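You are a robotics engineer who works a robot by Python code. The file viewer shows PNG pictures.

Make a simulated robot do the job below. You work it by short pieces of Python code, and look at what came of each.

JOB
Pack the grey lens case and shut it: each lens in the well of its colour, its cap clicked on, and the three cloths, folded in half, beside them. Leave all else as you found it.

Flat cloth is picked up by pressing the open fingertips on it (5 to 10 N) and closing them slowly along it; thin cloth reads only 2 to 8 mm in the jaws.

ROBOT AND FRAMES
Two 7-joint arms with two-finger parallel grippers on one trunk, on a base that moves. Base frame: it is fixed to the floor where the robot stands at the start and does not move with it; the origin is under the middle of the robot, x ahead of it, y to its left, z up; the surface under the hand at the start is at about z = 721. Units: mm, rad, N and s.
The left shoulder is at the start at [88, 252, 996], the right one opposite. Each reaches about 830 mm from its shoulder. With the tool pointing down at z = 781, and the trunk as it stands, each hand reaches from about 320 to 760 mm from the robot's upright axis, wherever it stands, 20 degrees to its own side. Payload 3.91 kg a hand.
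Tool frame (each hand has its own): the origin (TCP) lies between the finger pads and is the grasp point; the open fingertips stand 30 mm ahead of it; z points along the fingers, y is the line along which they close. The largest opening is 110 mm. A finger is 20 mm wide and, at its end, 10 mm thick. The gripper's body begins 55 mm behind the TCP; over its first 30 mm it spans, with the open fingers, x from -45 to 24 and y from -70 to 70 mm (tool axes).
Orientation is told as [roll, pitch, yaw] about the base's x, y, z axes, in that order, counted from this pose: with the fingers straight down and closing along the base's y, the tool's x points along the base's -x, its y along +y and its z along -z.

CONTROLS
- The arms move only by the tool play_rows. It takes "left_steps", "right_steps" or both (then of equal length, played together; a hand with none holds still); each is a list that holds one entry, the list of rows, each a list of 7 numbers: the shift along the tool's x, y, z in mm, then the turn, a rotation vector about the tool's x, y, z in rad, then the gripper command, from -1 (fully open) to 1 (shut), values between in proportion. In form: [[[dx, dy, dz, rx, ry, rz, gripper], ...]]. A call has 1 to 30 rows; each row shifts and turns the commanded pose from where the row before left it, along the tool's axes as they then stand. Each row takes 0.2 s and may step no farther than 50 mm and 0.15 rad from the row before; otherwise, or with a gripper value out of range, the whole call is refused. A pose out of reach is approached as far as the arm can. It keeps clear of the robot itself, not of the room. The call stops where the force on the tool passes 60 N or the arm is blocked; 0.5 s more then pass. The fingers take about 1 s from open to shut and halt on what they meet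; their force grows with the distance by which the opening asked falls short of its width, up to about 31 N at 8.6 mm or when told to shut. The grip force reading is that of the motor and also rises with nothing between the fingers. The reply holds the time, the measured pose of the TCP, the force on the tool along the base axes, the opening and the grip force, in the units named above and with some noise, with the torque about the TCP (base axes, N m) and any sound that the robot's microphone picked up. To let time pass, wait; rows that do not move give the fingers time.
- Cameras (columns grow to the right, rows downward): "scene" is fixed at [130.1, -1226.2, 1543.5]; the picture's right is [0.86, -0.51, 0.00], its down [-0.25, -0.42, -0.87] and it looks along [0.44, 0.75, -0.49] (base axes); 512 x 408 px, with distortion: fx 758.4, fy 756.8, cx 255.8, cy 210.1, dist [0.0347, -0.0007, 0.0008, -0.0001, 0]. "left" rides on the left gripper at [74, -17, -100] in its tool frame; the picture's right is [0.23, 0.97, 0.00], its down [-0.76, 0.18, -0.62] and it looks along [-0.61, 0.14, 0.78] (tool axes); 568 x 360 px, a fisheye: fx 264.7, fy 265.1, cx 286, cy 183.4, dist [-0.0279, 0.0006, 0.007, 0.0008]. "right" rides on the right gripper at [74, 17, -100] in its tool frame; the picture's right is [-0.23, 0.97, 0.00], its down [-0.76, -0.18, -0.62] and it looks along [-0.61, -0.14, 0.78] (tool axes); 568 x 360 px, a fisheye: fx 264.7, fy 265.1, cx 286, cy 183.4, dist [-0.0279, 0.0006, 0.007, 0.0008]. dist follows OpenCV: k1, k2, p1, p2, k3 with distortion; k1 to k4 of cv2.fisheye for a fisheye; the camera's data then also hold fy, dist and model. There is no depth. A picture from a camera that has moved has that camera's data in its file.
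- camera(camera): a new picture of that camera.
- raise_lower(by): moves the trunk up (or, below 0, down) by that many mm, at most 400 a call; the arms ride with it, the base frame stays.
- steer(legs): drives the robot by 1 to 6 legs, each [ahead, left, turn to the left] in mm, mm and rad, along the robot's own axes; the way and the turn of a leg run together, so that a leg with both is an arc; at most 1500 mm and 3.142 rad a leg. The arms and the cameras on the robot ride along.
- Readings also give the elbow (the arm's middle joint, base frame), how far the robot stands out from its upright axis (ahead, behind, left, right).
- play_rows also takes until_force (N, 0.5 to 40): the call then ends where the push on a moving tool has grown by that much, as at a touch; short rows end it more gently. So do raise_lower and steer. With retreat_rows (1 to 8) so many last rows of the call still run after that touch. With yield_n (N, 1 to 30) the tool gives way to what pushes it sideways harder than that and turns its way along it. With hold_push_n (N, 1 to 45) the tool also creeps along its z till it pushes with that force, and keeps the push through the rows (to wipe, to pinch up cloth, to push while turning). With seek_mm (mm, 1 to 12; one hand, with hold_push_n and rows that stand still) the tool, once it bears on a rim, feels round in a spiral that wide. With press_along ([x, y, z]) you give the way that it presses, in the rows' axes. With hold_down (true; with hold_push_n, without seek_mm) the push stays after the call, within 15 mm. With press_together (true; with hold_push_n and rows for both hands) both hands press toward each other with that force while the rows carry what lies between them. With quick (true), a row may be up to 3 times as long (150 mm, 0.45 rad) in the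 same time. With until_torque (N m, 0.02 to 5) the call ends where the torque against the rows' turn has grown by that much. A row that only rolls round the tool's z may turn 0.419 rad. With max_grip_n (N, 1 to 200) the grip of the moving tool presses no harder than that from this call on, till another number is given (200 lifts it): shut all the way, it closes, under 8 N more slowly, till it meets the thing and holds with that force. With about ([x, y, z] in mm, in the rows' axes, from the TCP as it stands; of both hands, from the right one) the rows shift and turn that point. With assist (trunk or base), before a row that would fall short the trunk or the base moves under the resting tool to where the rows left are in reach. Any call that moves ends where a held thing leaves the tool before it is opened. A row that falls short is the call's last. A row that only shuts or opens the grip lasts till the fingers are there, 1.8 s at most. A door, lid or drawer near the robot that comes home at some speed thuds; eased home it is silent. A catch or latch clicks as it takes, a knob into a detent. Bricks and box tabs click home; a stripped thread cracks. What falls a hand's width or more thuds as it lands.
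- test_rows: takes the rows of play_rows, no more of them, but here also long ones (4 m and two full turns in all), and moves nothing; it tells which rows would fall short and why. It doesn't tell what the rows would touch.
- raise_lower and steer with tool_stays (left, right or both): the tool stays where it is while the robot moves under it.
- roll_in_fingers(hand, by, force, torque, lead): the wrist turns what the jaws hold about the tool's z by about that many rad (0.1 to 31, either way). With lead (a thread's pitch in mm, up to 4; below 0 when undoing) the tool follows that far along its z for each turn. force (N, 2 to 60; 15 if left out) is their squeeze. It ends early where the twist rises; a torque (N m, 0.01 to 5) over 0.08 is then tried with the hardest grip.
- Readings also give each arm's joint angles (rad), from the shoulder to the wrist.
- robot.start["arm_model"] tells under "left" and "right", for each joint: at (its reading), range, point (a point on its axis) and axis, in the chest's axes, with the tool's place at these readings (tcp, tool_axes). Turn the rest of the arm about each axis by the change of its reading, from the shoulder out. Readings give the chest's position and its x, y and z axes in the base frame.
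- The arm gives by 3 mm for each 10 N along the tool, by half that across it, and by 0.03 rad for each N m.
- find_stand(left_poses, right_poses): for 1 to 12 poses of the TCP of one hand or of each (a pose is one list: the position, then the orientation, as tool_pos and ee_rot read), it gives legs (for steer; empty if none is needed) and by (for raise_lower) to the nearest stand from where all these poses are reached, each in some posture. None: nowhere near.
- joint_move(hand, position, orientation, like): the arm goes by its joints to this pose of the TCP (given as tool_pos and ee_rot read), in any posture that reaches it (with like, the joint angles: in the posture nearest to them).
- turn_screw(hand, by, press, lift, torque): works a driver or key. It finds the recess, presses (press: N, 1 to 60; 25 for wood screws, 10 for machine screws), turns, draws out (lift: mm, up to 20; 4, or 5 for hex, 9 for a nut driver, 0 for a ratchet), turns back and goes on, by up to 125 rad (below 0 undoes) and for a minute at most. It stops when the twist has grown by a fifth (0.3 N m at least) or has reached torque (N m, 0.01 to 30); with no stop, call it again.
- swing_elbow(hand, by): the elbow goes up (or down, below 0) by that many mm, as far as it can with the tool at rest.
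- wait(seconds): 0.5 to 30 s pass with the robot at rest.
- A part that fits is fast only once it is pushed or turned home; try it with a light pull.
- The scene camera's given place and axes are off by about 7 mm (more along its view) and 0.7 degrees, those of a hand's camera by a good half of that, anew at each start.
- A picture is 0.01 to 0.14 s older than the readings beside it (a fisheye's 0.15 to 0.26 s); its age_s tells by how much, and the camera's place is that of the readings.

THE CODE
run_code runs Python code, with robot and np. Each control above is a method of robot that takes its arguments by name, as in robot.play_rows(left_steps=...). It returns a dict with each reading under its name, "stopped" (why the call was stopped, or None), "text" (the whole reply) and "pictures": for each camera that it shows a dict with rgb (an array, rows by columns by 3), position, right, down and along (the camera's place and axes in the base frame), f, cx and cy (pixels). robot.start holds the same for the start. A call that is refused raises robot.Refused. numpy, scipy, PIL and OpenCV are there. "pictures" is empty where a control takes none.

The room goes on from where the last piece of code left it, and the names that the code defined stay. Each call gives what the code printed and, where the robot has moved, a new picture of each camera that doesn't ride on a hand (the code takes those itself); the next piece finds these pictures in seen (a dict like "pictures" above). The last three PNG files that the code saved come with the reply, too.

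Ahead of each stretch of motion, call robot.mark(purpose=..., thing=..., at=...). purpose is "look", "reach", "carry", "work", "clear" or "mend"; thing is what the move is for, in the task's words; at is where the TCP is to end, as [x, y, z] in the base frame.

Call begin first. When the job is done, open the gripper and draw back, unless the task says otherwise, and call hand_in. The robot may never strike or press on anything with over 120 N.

Request:
begin()

```text
The code runs in /workdir/runs/start0.
time: 0.0
left_tool_pos: [432.3, -43.2, 1046.3]
left_ee_rot: [-0.007, 0.005, 0.005]
left_contact_force: [0.0, 0.0, 0.0]
left_moment: [0.0, 0.0, 0.0]
left_width: 109.9
left_grasp_force: 0.1
left_joint angles: [2.709, 0.093, -1.449, 1.485, -1.063, 1.758, -1.662]
left_elbow: [378.0, 252.9, 1162.9]
right_tool_pos: [312.7, -451.8, 1016.2]
right_ee_rot: [0.002, 0.007, 0.0]
right_contact_force: [0.0, 0.0, 0.0]
right_moment: [0.0, 0.0, 0.0]
right_width: 109.9
right_grasp_force: 0.2
right_joint angles: [1.159, 2.218, -0.222, 2.114, 2.248, -1.602, 0.302]
right_elbow: [14.9, -521.1, 1180.1]
trunk travel left (down, up): [-255.0, 259.0]
robot x, y, heading: [1.2, 0.0, 0.002]
stands out: [480.0, 320.0, 320.0, 600.0]
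chest position: [72.3, 0.1, 1008.2]
chest axes: [[0.8097, 0.0, -0.5868], [0.0, 1.0, 0.0], [0.5868, 0.0, 0.8097]]
at 0 s; pictures: scene
```

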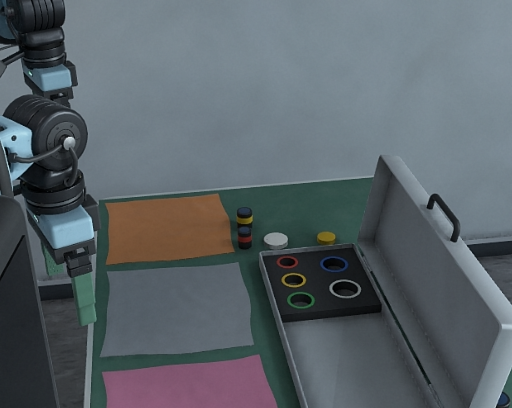

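```python
from PIL import Image
import cv2, json
def save(p,name,scale=2):
    im=Image.fromarray(p['rgb']); im=im.resize((int(im.width*scale),int(im.height*scale)),Image.LANCZOS); im.save(name)
print(robot.start.keys())
print(robot.start['arm_model'])
P={}
for c in ['scene','left','right']:
    r=robot.camera(camera=c); p=r['pictures'][c]; P[c]=p
    print(c,{k:v for k,v in p.items() if k!='rgb'})
    save(p,c+'.png',2.5 if c=='scene' else 2)
```

```text
dict_keys(['stopped', 'text', 'time', 'left_tool_pos', 'left_ee_rot', 'left_contact_force', 'left_moment', 'left_width', 'left_grasp_force', 'left_joint angles', 'left_elbow', 'right_tool_pos', 'right_ee_rot', 'right_contact_force', 'right_moment', 'right_width', 'right_grasp_force', 'right_joint angles', 'right_elbow', 'trunk travel left (down, up)', 'robot x, y, heading', 'stands out', 'chest position', 'chest axes', 'pictures', 'arm_model'])
{'left': {'at': [2.70875, 0.09215, -1.44897, 1.48493, -1.06325, 1.7572, -1.6619], 'range': [[-1.15192, 2.96706], [-0.40143, 2.56563], [-2.56563, 2.56563], [0.03491, 2.51327], [-2.86234, 2.86234], [-2.00713, 2.00713], [-3.00197, 3.00197]], 'point': [[20.0, 182.0, 0.0], [20.0, 252.0, 0.0], [61.7, 261.2, 90.2], [156.9, 253.0, 304.8], [166.0, 162.3, 352.3], [158.5, -41.8, 396.3], [190.5, -42.2, 351.6]], 'axis': [[0.0, -1.0, 0.0], [-0.9078, 0.0, 0.4195], [-0.4177, -0.0921, -0.9039], [0.9057, -0.1211, -0.4062], [0.0359, 0.9768, -0.211], [0.8093, 0.0955, 0.5796], [-0.5828, 0.0074, 0.8126]], 'slides': [False, False, False, False, False, False, False], 'tcp': [269.2, -43.2, 242.0], 'tool_axes': [[-0.8126, -0.0046, -0.5828], [0.0006, 1.0, -0.0086], [0.5828, -0.0074, -0.8126]]}, 'right': {'at': [1.15855, 2.21884, -0.22166, 2.11394, 2.24746, -1.60256, 0.30281], 'range': [[-1.15192, 2.96706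], [-0.40143, 2.56563], [-2.56563, 2.56563], [0.03491, 2.51327], [-2.86234, 2.86234], [-2.00713, 2.00713], [-3.00197, 3.00197]], 'point': [[20.0, -182.0, 0.0], [20.0, -252.0, 0.0], [-35.2, -331.6, 24.1], [-147.5, -521.3, 105.2], [-78.6, -514.5, 181.2], [79.7, -452.2, 302.4], [111.6, -452.1, 257.6]], 'axis': [[0.0, -1.0, 0.0], [-0.4006, 0.0, -0.9162], [-0.553, -0.7973, 0.2418], [-0.6245, 0.5888, 0.5131], [0.7579, 0.2984, 0.5801], [0.2442, -0.9544, 0.1719], [0.5805, 0.0019, -0.8143]], 'slides': [False, False, False, False, False, False, False], 'tcp': [190.0, -451.8, 147.7], 'tool_axes': [[-0.8143, -0.0005, -0.5805], [-0.0015, 1.0, 0.0012], [0.5805, 0.0019, -0.8143]]}}
scene {'position': array([  130.1, -1226.2,  1543.5]), 'right': array([ 0.8626, -0.5059,  0.    ]), 'down': array([-0.2477, -0.4224, -0.8719]), 'along': array([ 0.4411,  0.7521, -0.4897]), 'f': 758.4, 'cx': 255.8, 'cy': 210.1, 'fy': 756.8, 'dist': array([ 0.0347, -0.0007,  0.0008, -0.0001,  0.    ]), 'model': 'radial', 'age_s': 0.068}
left {'position': array([ 359.5,  -59.8, 1145.7]), 'right': array([-0.2318,  0.9728, -0.0046]), 'down': array([0.764 , 0.1851, 0.6181]), 'along': array([ 0.6021,  0.1398, -0.7861]), 'f': 264.7, 'cx': 286.0, 'cy': 183.4, 'fy': 265.1, 'dist': array([-0.0279,  0.0006,  0.007 ,  0.0008]), 'model': 'fisheye', 'age_s': 0.167}
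right {'position': array([ 239.8, -434.6, 1116.8]), 'right': array([0.2266, 0.974 , 0.0013]), 'down': array([ 0.7667, -0.1791,  0.6165]), 'along': array([ 0.6007, -0.1387, -0.7874]), 'f': 264.7, 'cx': 286.0, 'cy': 183.4, 'fy': 265.1, 'dist': array([-0.0279,  0.0006,  0.007 ,  0.0008]), 'model': 'fisheye', 'age_s': 0.214}
at 0 s; pictures: scene.png, left.png, right.png
```

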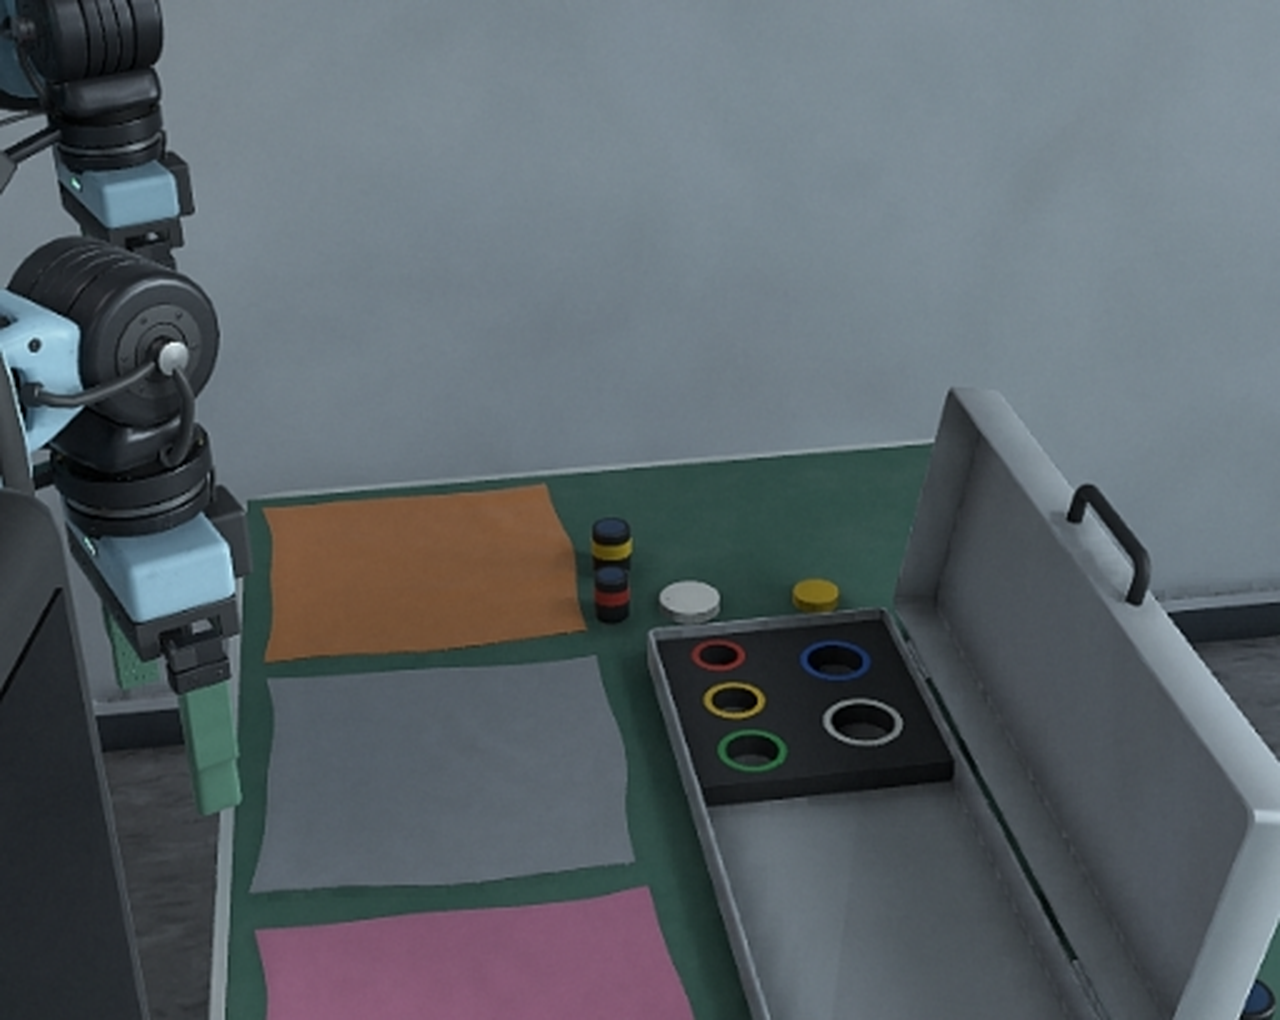

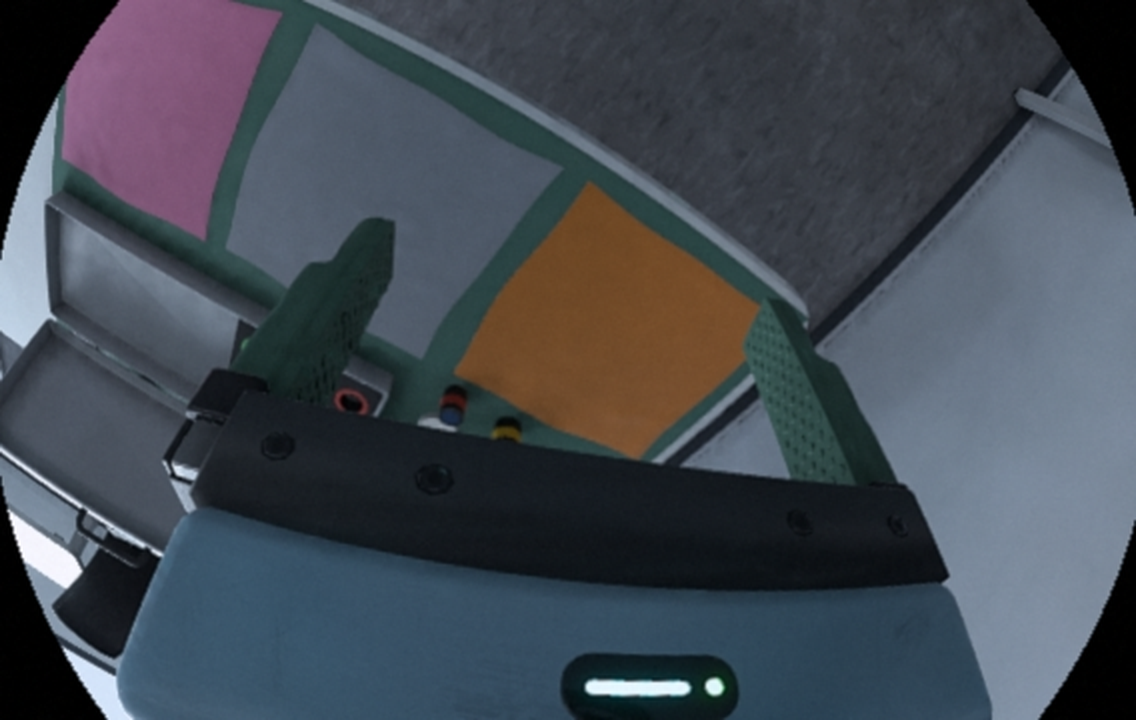

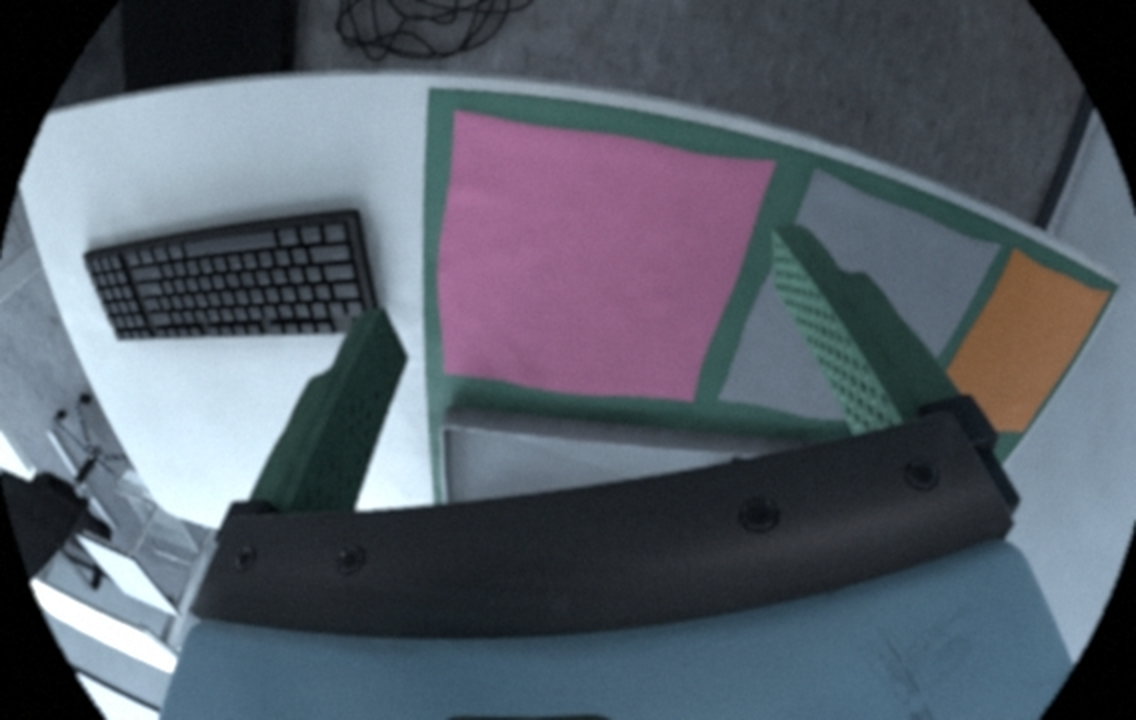

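```python
from scipy.spatial.transform import Rotation as Rot
def project(p,X):
    X=np.asarray(X,float); sh=X.shape[:-1]; X=X.reshape(-1,3)
    d=X-p['position']; c=np.stack([d@p['right'],d@p['down'],d@p['along']],1)
    k=p['dist']
    if p['model']=='fisheye':
        r=np.hypot(c[:,0],c[:,1]); th=np.arctan2(r,c[:,2])
        td=th*(1+k[0]*th**2+k[1]*th**4+k[2]*th**6+k[3]*th**8)
        s=td/np.maximum(r,1e-9); u=c[:,0]*s; v=c[:,1]*s
        bad=th>1.45
    else:
        x=c[:,0]/c[:,2]; y=c[:,1]/c[:,2]; r2=x*x+y*y
        g=1+k[0]*r2+k[1]*r2**2+k[4]*r2**3
        u=x*g+2*k[2]*x*y+k[3]*(r2+2*x*x); v=y*g+k[2]*(r2+2*y*y)+2*k[3]*x*y
        bad=(c[:,2]<=0)|(r2>2)
    o=np.stack([u*p['f']+p['cx'],v*p['fy']+p['cy']],1); o[bad]=-1000
    return o.reshape(sh+(2,))
def ray(p,uv):
    K=np.array([[p['f'],0,p['cx']],[0,p['fy'],p['cy']],[0,0,1.]])
    uv=np.array(uv,float)
    if p['model']=='fisheye':
        x=(uv[0]-p['cx'])/p['f']; y=(uv[1]-p['cy'])/p['fy']; td=np.hypot(x,y); k=p['dist']; th=td
        for i in range(20): th=td/(1+k[0]*th**2+k[1]*th**4+k[2]*th**6+k[3]*th**8)
        s=np.sin(th)/max(td,1e-9); c=np.array([x*s,y*s,np.cos(th)])
    else:
        q=cv2.undistortPoints(uv.reshape(1,1,2),K,np.array(p['dist']))[0,0]; c=np.array([q[0],q[1],1.])
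    d=c[0]*p['right']+c[1]*p['down']+c[2]*p['along']; return d/np.linalg.norm(d)
def hit(p,uv,z):
    d=ray(p,uv); return p['position']+d*(z-p['position'][2])/d[2]
def tri(obs):
    A=np.zeros((3,3)); b=np.zeros(3)
    for p,uv in obs:
        d=ray(p,uv); M=np.eye(3)-np.outer(d,d); A+=M; b+=M@p['position']
    X=np.linalg.solve(A,b)
    return X,[np.round(project(p,X)-uv,1) for p,uv in obs]
def ortho(p,z,x0,x1,y0,y1,s=1.0,grid=50,name=None):
    # up = +x, left = +y
    xs=np.arange(x1,x0,-1/s); ys=np.arange(y1,y0,-1/s)
    Y,X=np.meshgrid(ys,xs); W=np.stack([X,Y,np.full_like(X,z)],-1)
    uv=project(p,W).astype(np.float32)
    im=cv2.remap(p['rgb'],uv[...,0],uv[...,1],cv2.INTER_CUBIC)
    im=np.ascontiguousarray(im)
    if grid:
        ov=im.copy()
        for x in range(int(np.ceil(x0/grid))*grid,int(x1),grid):
            r=int((x1-x)*s); cv2.line(ov,(0,r),(im.shape[1],r),(255,255,255),1); cv2.putText(im,str(x),(2,r-2),0,0.4,(255,255,0),1);cv2.putText(ov,str(x),(2,r-2),0,0.4,(255,255,0),1)
        for y in range(int(np.ceil(y0/grid))*grid,int(y1),grid):
            c=int((y1-y)*s); cv2.line(ov,(c,0),(c,im.shape[0]),(255,255,255),1); cv2.putText(im,str(y),(c+2,12),0,0.4,(255,255,0),1);cv2.putText(ov,str(y),(c+2,12),0,0.4,(255,255,0),1)
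        im=cv2.addWeighted(im,0.75,ov,0.25,0)
    if name: Image.fromarray(im).save(name)
    return im
P0=dict(P)
for c in P: ortho(P[c],721,100,1200,-900,400,0.9,100,'o_'+c+'.png')
```

```text
at 0 s; pictures: o_scene.png, o_left.png, o_right.png
```

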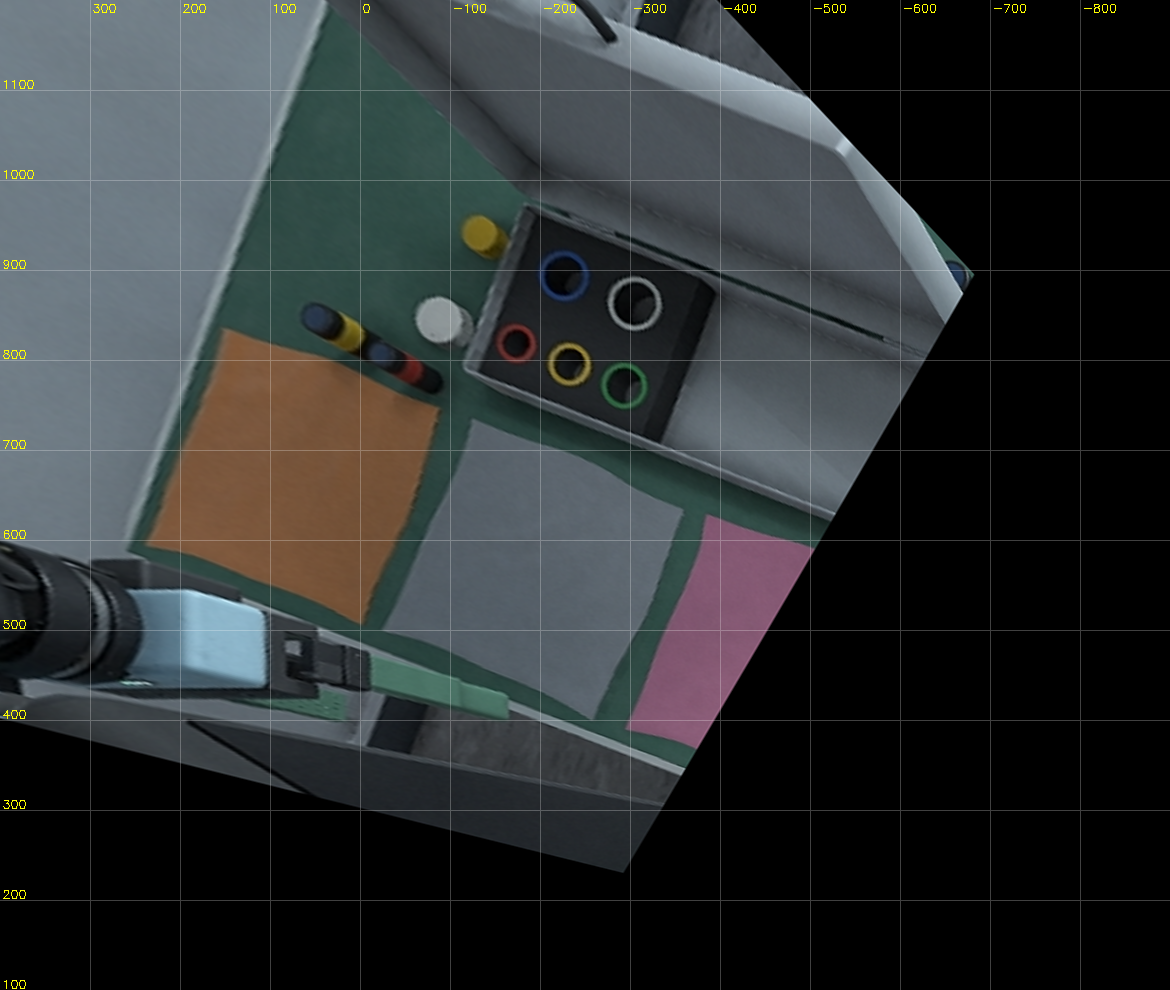

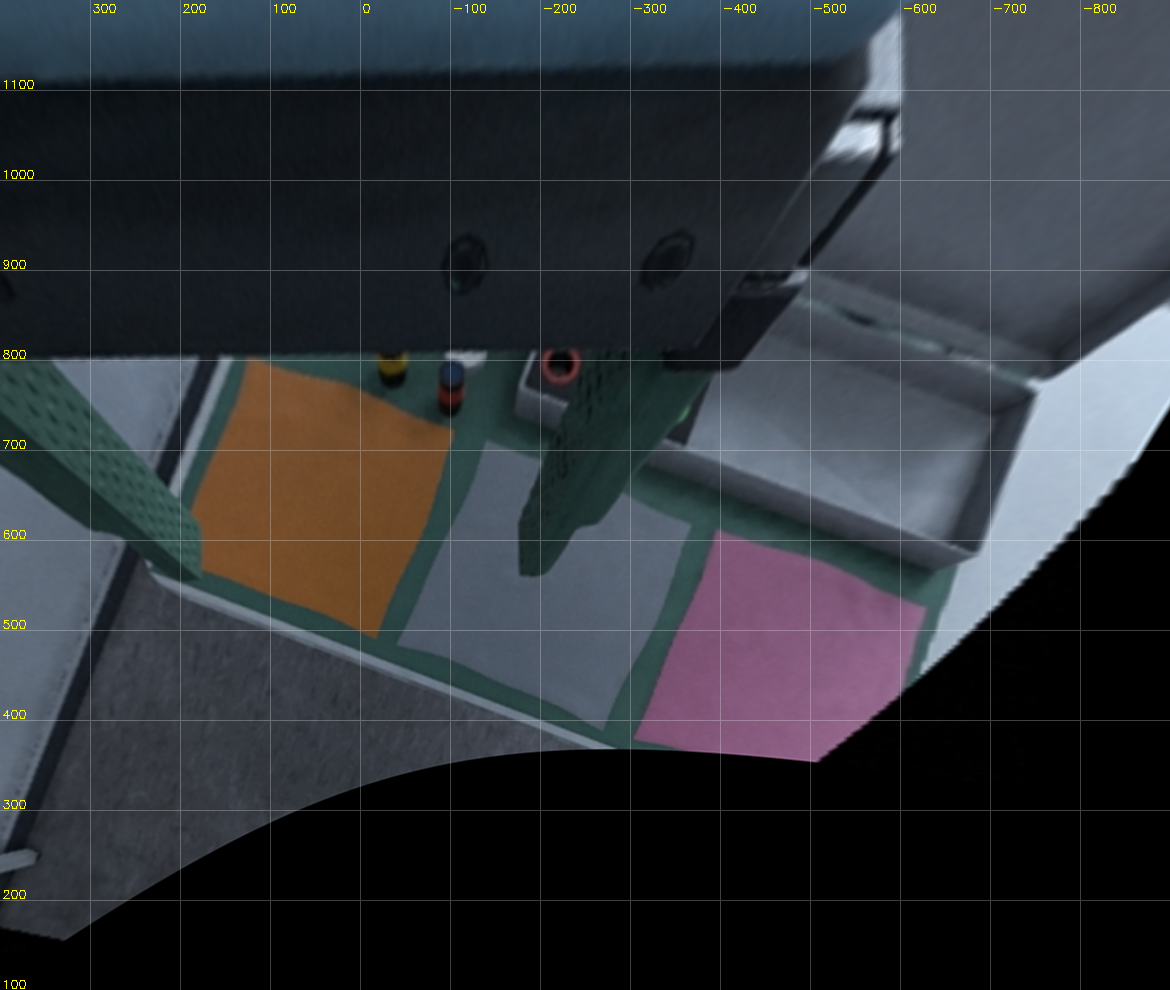

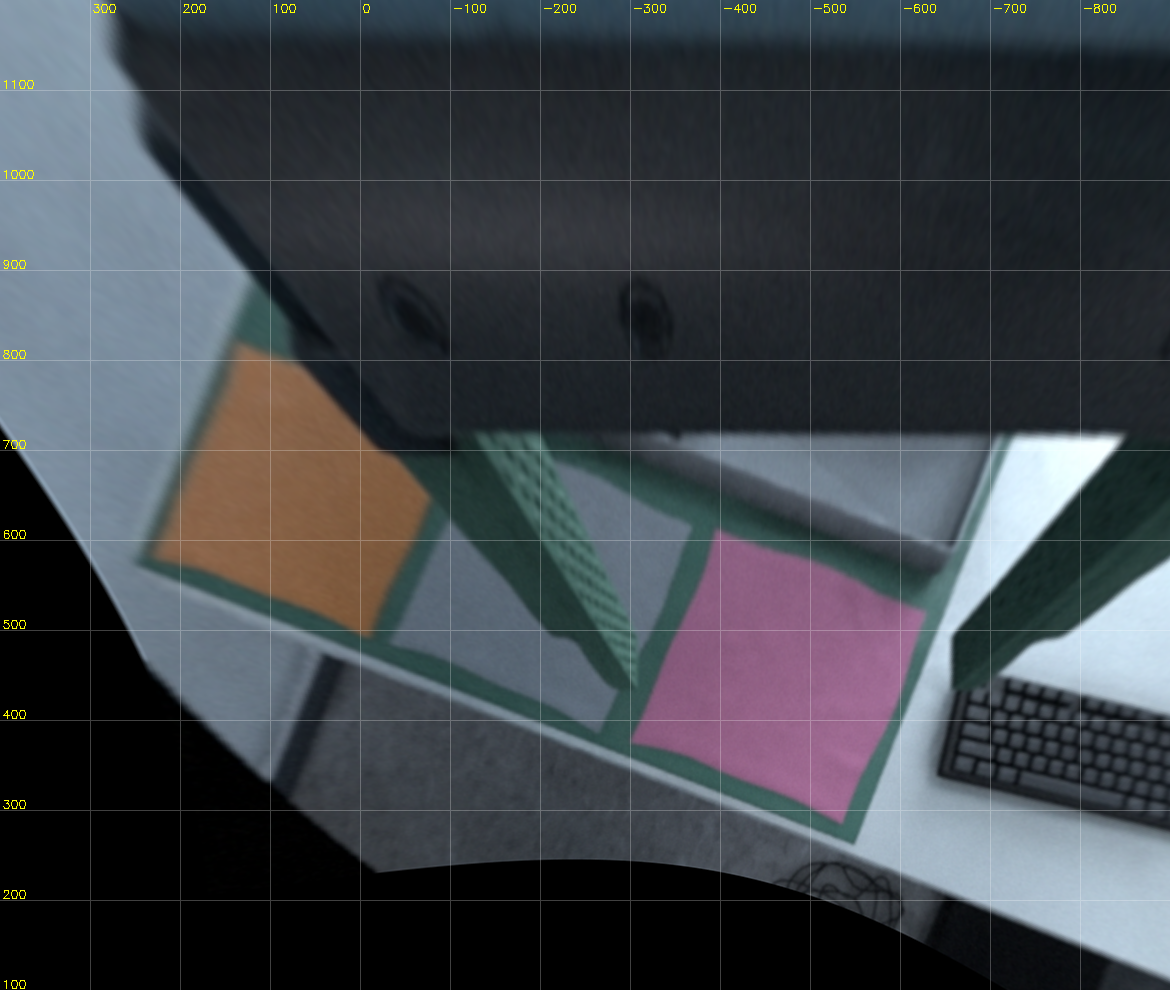

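```python
def crop(p,x0,y0,x1,y1,s,name):
    im=Image.fromarray(p['rgb'] if isinstance(p,dict) else p).crop((x0,y0,x1,y1)); im=im.resize((int(im.width*s),int(im.height*s)),Image.BICUBIC); im.save(name)
def avg(cam,n=6):
    ps=[robot.camera(camera=cam)['pictures'][cam] for i in range(n)]
    p=dict(ps[-1]); p['rgb']=np.mean([q['rgb'].astype(float) for q in ps],0).round().astype(np.uint8); return p
S0=avg('scene',8); L0=avg('left',6); R0=avg('right',6)
crop(S0,220,180,400,340,7,'a.png'); crop(S0,380,140,512,408,4,'b.png'); crop(L0,0,80,290,340,4,'c.png')
```

```text
at 0 s; pictures: a.png, b.png, c.png
```

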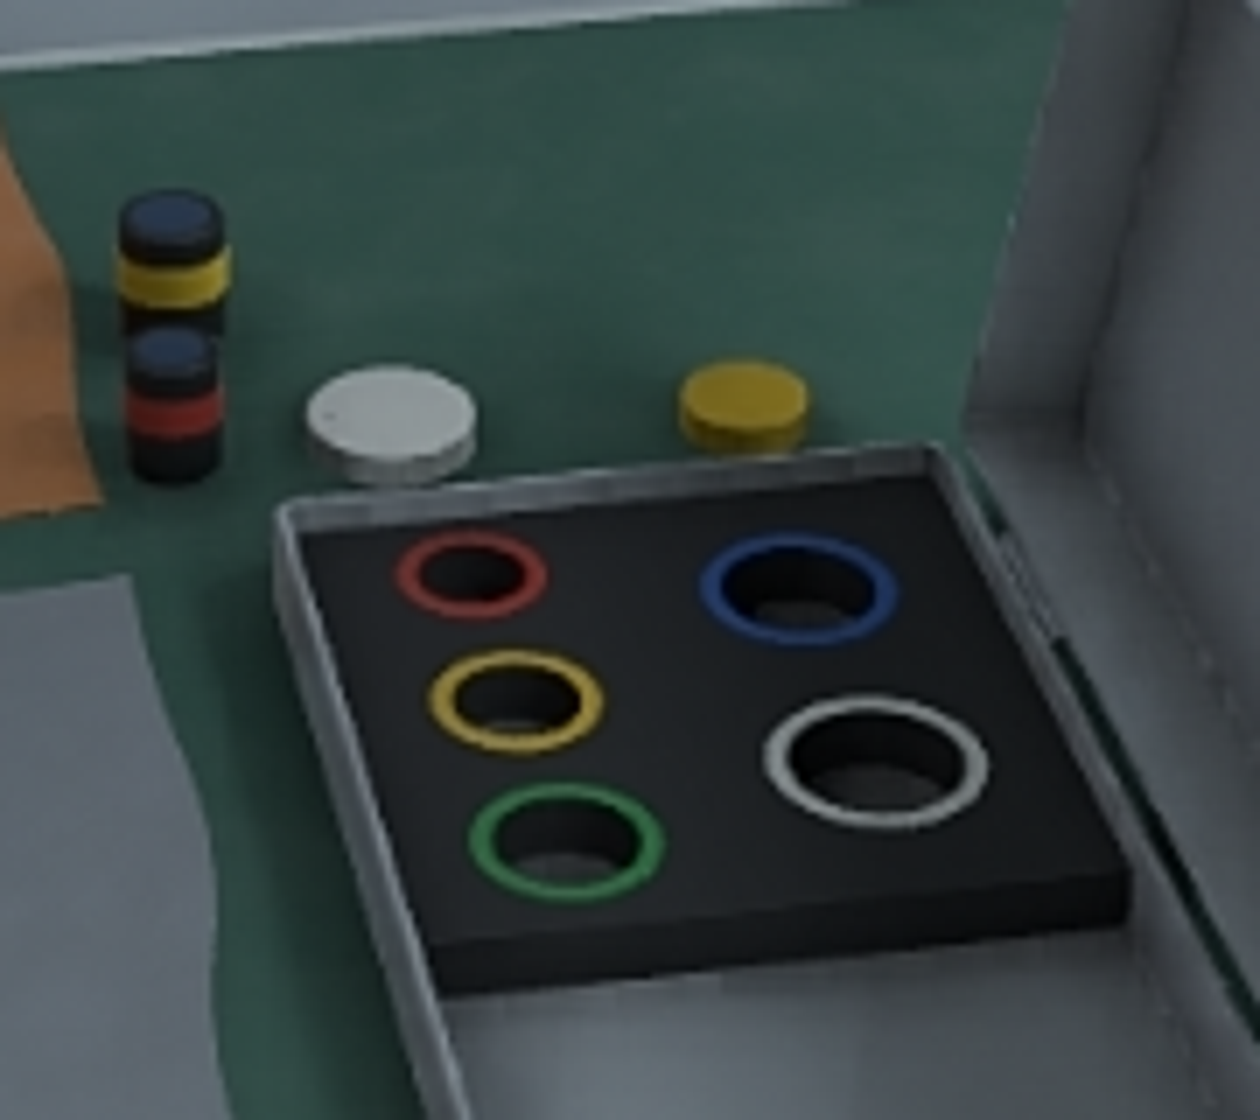

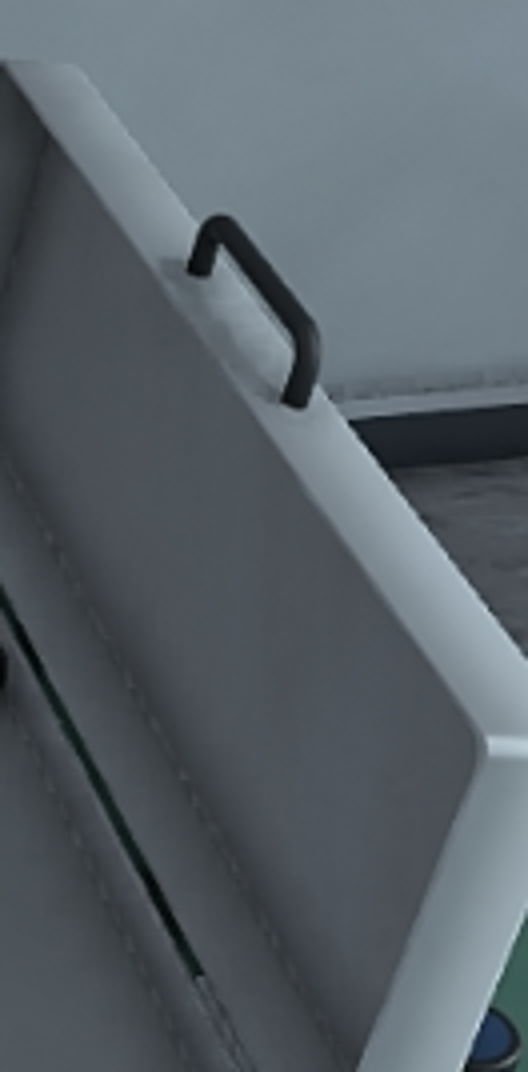

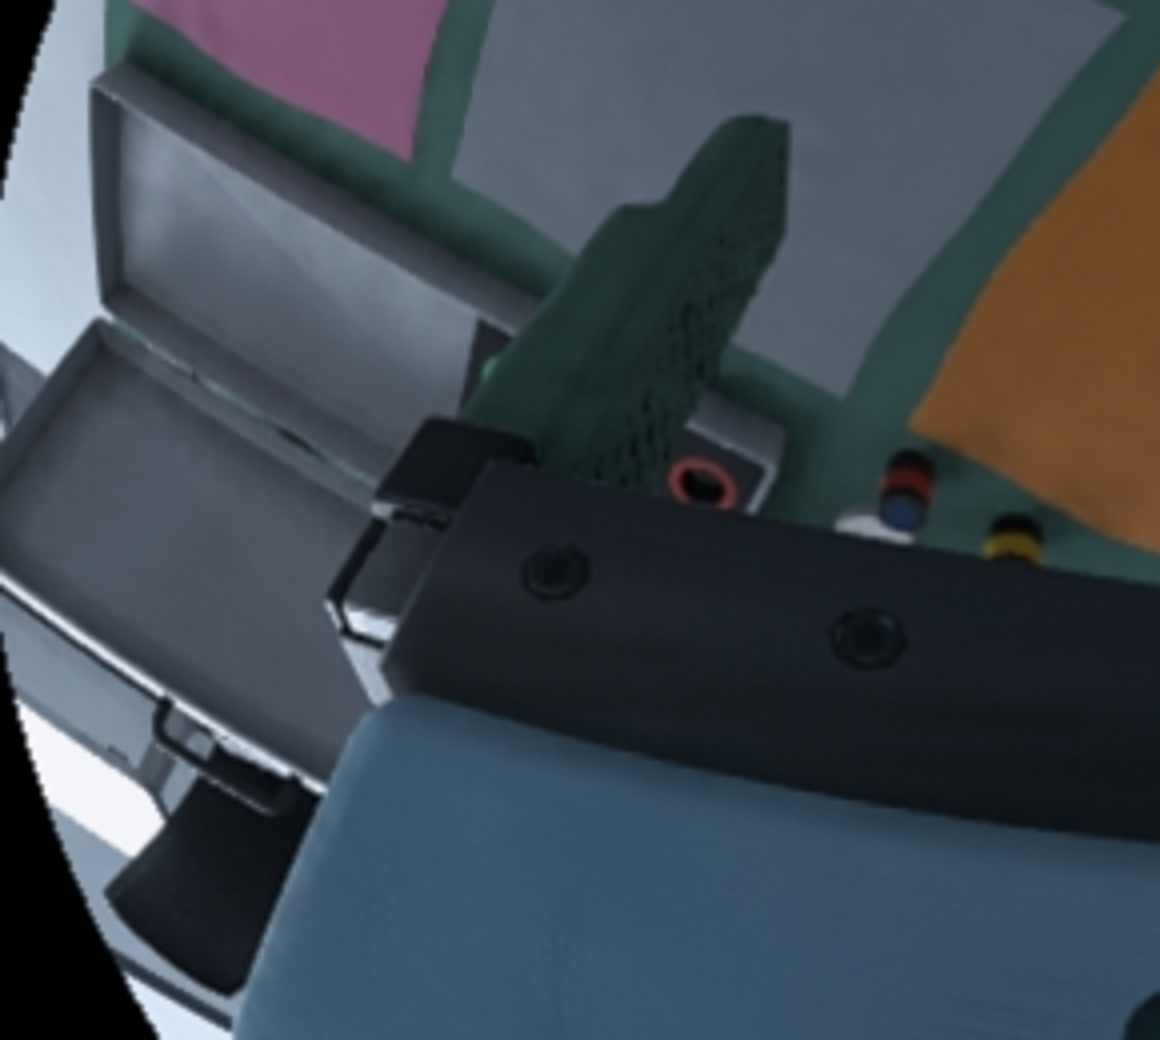

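```python
TH=-0.369
def T(X):
    X=np.asarray(X,float); c,s=np.cos(TH),np.sin(TH)
    return np.stack([c*X[...,0]+s*X[...,1],-s*X[...,0]+c*X[...,1],X[...,2]],-1)
def B(U):
    U=np.asarray(U,float); c,s=np.cos(TH),np.sin(TH)
    return np.stack([c*U[...,0]-s*U[...,1],s*U[...,0]+c*U[...,1],U[...,2]],-1)
np.set_printoptions(precision=1,suppress=True,linewidth=160)
def orthoT(p,z,u0,u1,v0,v1,s=1.0,grid=50,name=None,gain=1.0):
    us=u1-np.arange(int((u1-u0)*s))/s; vs=v1-np.arange(int((v1-v0)*s))/s
    V,U=np.meshgrid(vs,us); W=B(np.stack([U,V,np.full_like(U,z)],-1))
    uv=project(p,W).astype(np.float32)
    im=cv2.remap(p['rgb'],uv[...,0],uv[...,1],cv2.INTER_CUBIC)
    im=np.ascontiguousarray(np.clip(im.astype(float)*gain,0,255).astype(np.uint8))
    if grid:
        ov=im.copy()
        for x in range(int(np.ceil(u0/grid))*grid,int(u1)+1,grid):
            r=int(round((u1-x)*s)); cv2.line(ov,(0,r),(im.shape[1],r),(255,255,255),1)
            for q in (im,ov): cv2.putText(q,str(x),(2,r-2),0,0.4,(255,255,0),1)
        for y in range(int(np.ceil(v0/grid))*grid,int(v1)+1,grid):
            c=int(round((v1-y)*s)); cv2.line(ov,(c,0),(c,im.shape[0]),(255,255,255),1)
            for q in (im,ov): cv2.putText(q,str(y),(c+2,12),0,0.4,(255,255,0),1)
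        im=cv2.addWeighted(im,0.8,ov,0.2,0)
    if name: Image.fromarray(im).save(name)
    return im
orthoT(S0,721,400,1300,-550,550,1.1,50,'a.png',1.3)
orthoT(L0,721,400,1100,-550,550,1.1,50,'b.png',1.3)
orthoT(R0,721,300,1000,-1100,550,0.8,50,'c.png',1.1)
for z in (750,770,790): print(z,T(hit(S0,(503,399),z)))
print('wall',T(hit(S0,(50,299),0)),T(hit(S0,(500,254),0)),T(hit(L0,(420,165),0)),T(hit(L0,(510,60),0)))
# handle
print(tri([(S0,(380+199/4,140+272/4)),(L0,(290/4,80+790/4))]),tri([(S0,(380+294/4,140+403/4)),(L0,(165/4,80+700/4))]))
```

```text
750 [1058.7 -322.6  750. ]
770 [1046.2 -342.1  770. ]
790 [1033.7 -361.6  790. ]
wall [ 208.8 1113.9    0. ] [1856.2 1135.9    0. ] [ 553.9 1135.3    0. ] [-295.5 1098.2    0. ]
(array([ 911.2, -446.3,  943.5]), [array([-0.8,  2.3]), array([-0. ,  1.6])]) (array([ 874. , -539.4,  939.7]), [array([-1.6,  4. ]), array([-0.2,  2.6])])
at 0 s; pictures: a.png, b.png, c.png
```

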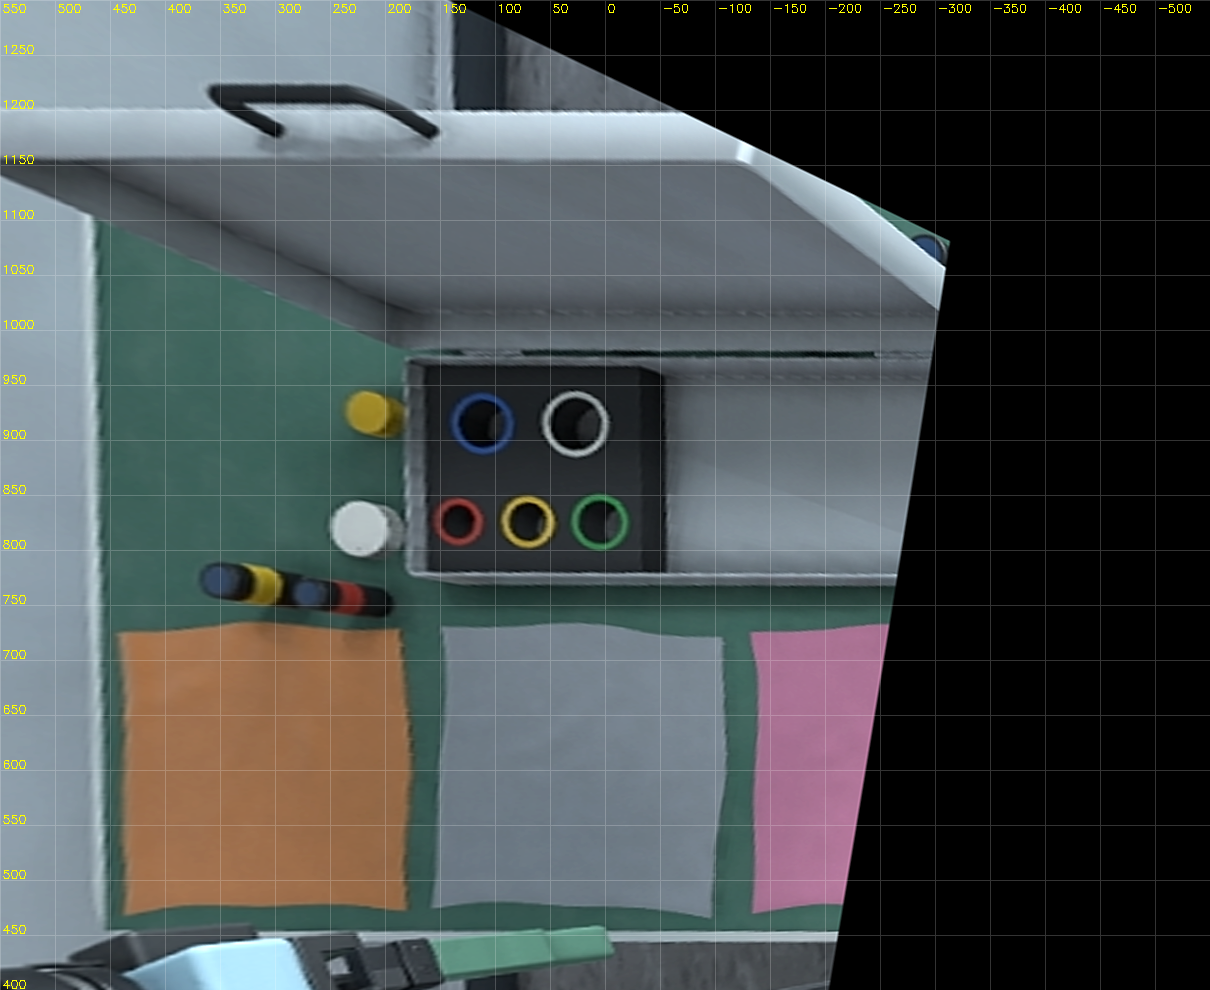

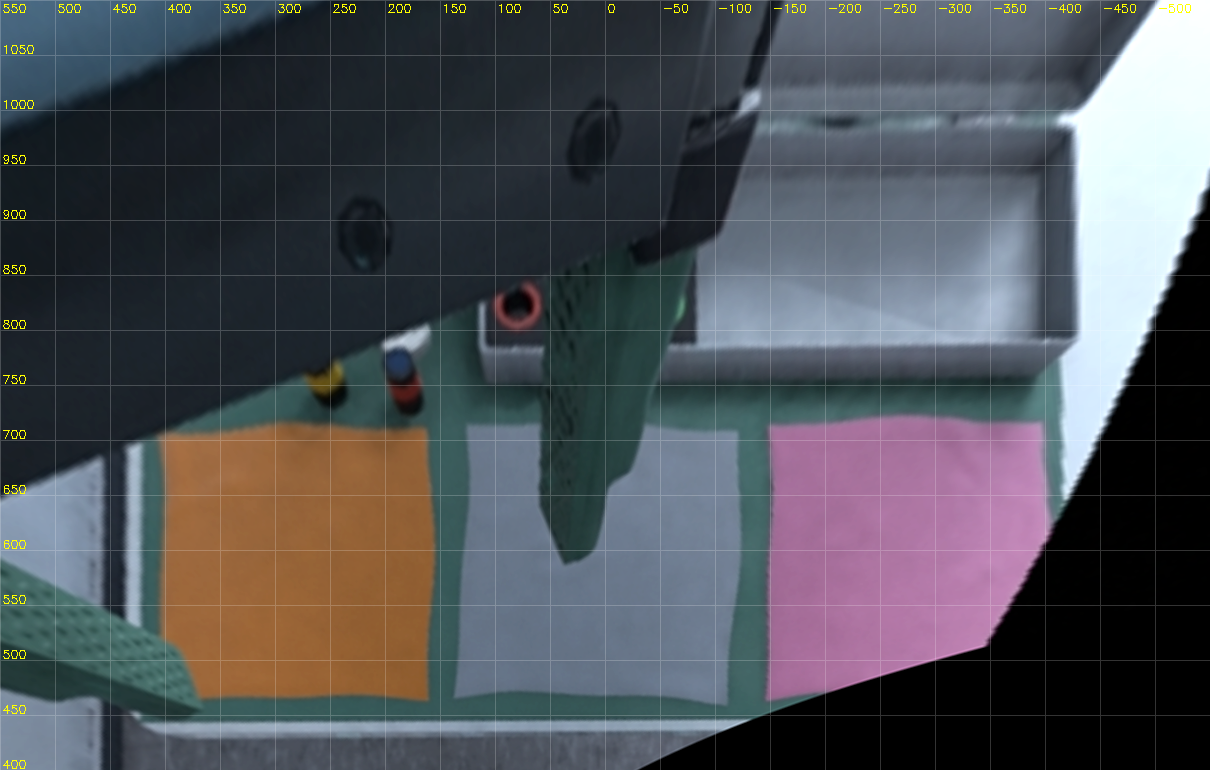

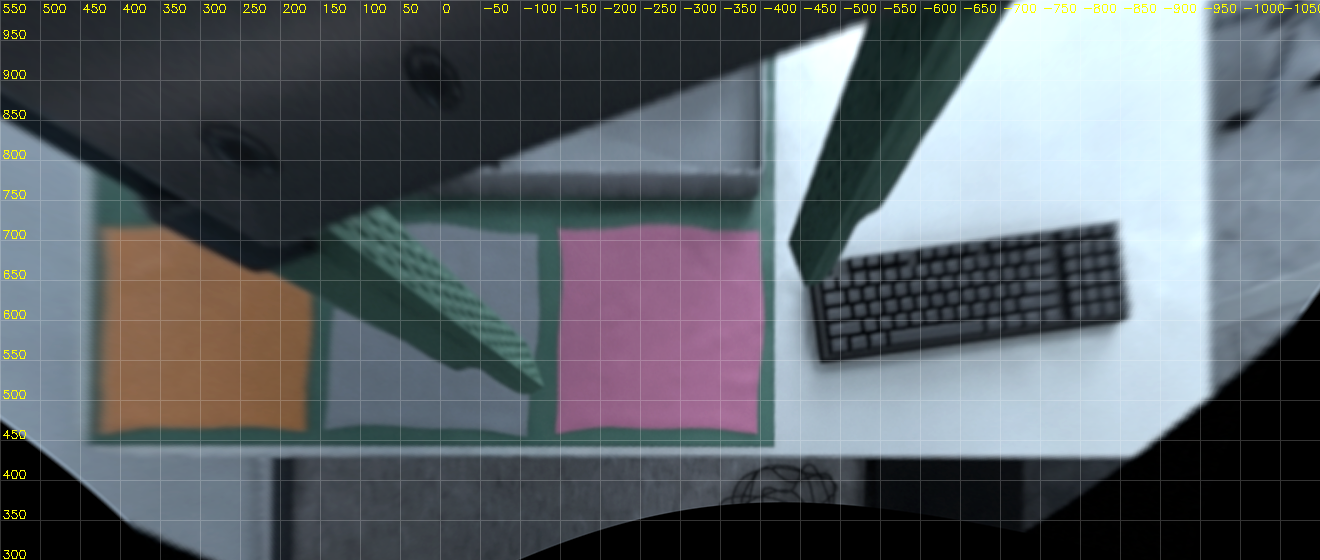

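```python
def gam(im,g=0.6): return (255*(im/255.)**g).astype(np.uint8)
crop(gam(S0['rgb']),0,100,160,408,3.5,'a.png'); crop(gam(R0['rgb'],0.7),0,0,284,360,3.2,'b.png')
def pose(u,v,z,yaw=0,pitch=0,roll=0):
    return list(B([u,v,z]))+[roll,pitch,TH+yaw]
for nm,l,r in [('lensY',[pose(740,255,760)],None),('wells',[pose(815,90,780),pose(905,70,780),pose(915,190,751),pose(740,255,760),pose(905,-15,780)],None),('behind',None,[pose(1040,-350,760)]),('cloth',None,[pose(470,-270,751),pose(900,-270,800)])]:
    kw={}
    if l: kw['left_poses']=l
    if r: kw['right_poses']=r
    try:
        a=robot.find_stand(**kw); print(nm,a['text'])
    except Exception as e: print(nm,e)
```

```text
lensY legs: [[225.0, -75.0, 0.0]]
by: 0.0
wells legs: [[300.0, -225.0, 0.0], [0.0, 0.0, -0.262]]
by: 0.0
behind legs: [[300.0, -300.0, 0.0]]
by: 100.0
cloth legs: [[375.0, 75.0, 0.0]]
by: 0.0
at 0 s; pictures: scene, a.png, b.png
```

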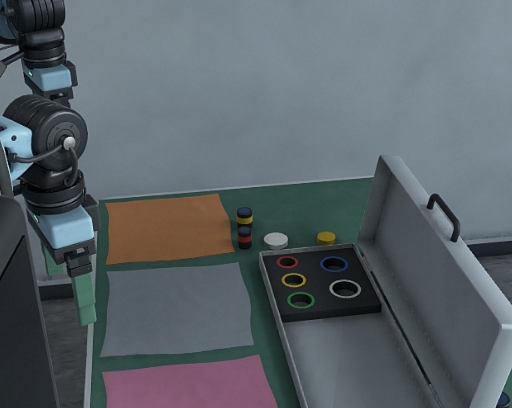

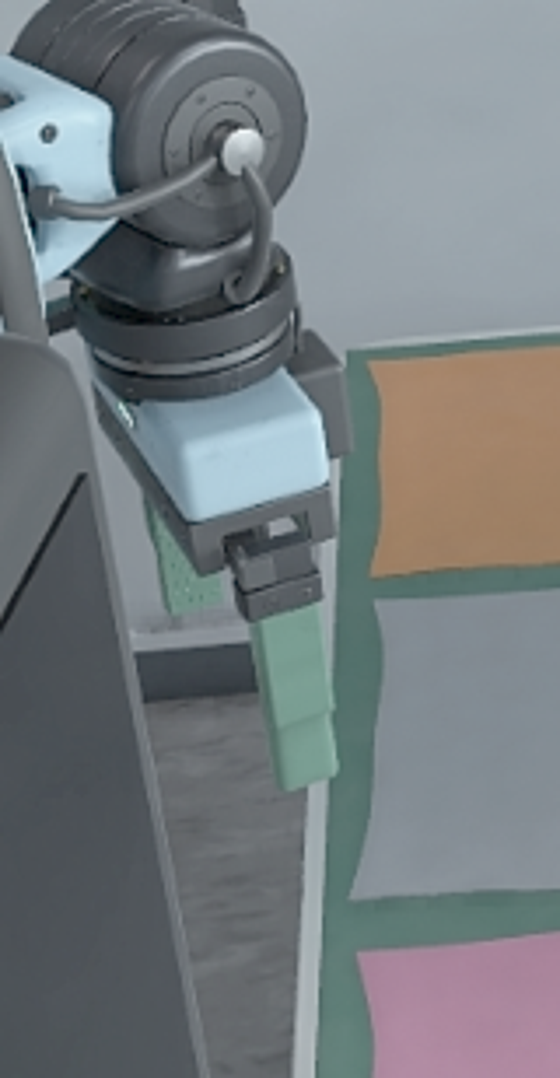

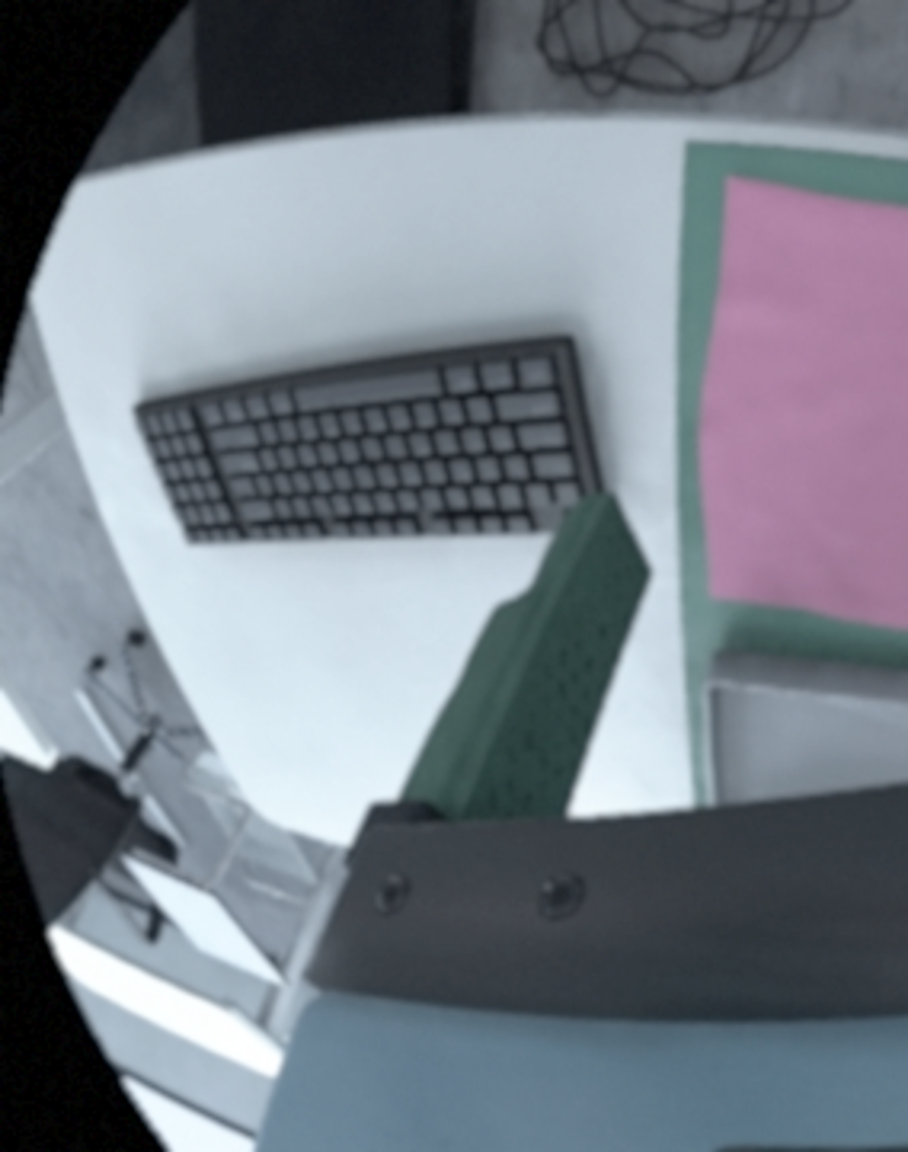

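```python
R_ref=np.array([[-1,0,0],[0,1,0],[0,0,-1.]])
def Rm(rpy): return Rot.from_euler('xyz',rpy).as_matrix()@R_ref
def rpy_of(R): return Rot.from_matrix(R@R_ref.T).as_euler('xyz')
def Rz(a): return Rot.from_rotvec([0,0,a]).as_matrix()
def RT(yaw=0,pitch=0,roll=0):
    # orientation in table axes: yaw about z after pitch (negative = fingers forward)
    return Rm([roll,pitch,TH+yaw])
last=robot.start
def cur(h,r=None):
    r=r or last
    return np.array(r[h+'_tool_pos'],float),Rm(r[h+'_ee_rot'])
def relrow(p0,R0,p1,R1,g):
    return list(R0.T@(p1-p0))+list(Rot.from_matrix(R0.T@R1).as_rotvec())+[g]
def test(h,poses,g=-1,start=None):
    p,R=start or cur(h); rows=[]
    for q,Q in poses:
        rows.append([float(x) for x in relrow(p,R,np.array(q,float),Q,g)]); p,R=np.array(q,float),Q
    try: return robot.test_rows(**{h+'_steps':[rows]})
    except Exception as e: return {'text':str(e)}
a=test('right',[([400,-200,800],Rm([0,0,0]))]+[([x,-100,760],Rm([0,0,0])) for x in (400,350,300,250,200,150,100)])
print(a.keys()); print(a['text'])
a=test('right',[([400,-200,800],Rm([0,0,0]))]+[([x,0,650],Rm([0,0,0])) for x in (400,350,300,250,200,150,100)])
print(a['text'])
a=test('right',[([400,-200,800],Rm([0,0,0]))]+[([x,-252,780],Rm([0,0,0])) for x in (600,650,700,720,740,760)])
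print(a['text'])
```

```text
dict_keys(['stopped', 'text', 'right hand would fall short', 'pictures'])
right hand would fall short: row 4, 5, 6, 7, 8 (row 4: joint 1, 2 at its end (1 is at the shoulder); short by 50.0 mm and 0.0 rad; the last pose is in reach with the trunk moved by 250.0 mm; with assist the robot looks for a place from which the rows are in reach)
right hand would fall short: row 2, 3, 4, 5, 6, 7, 8 (row 2: joint 1, 2 at its end (1 is at the shoulder); short by 128.0 mm and 0.0 rad; the last pose is in reach with the trunk moved by 100.0 mm; with assist the robot looks for a place from which the rows are in reach)
right hand would fall short: row 4, 5, 6, 7 (row 4: joint 2 at its end (1 is at the shoulder); short by 52.0 mm and 0.0 rad; the last pose is in reach with the trunk moved by -150.0 mm; with assist the robot looks for a place from which the rows are in reach)
at 0 s; pictures: scene
```

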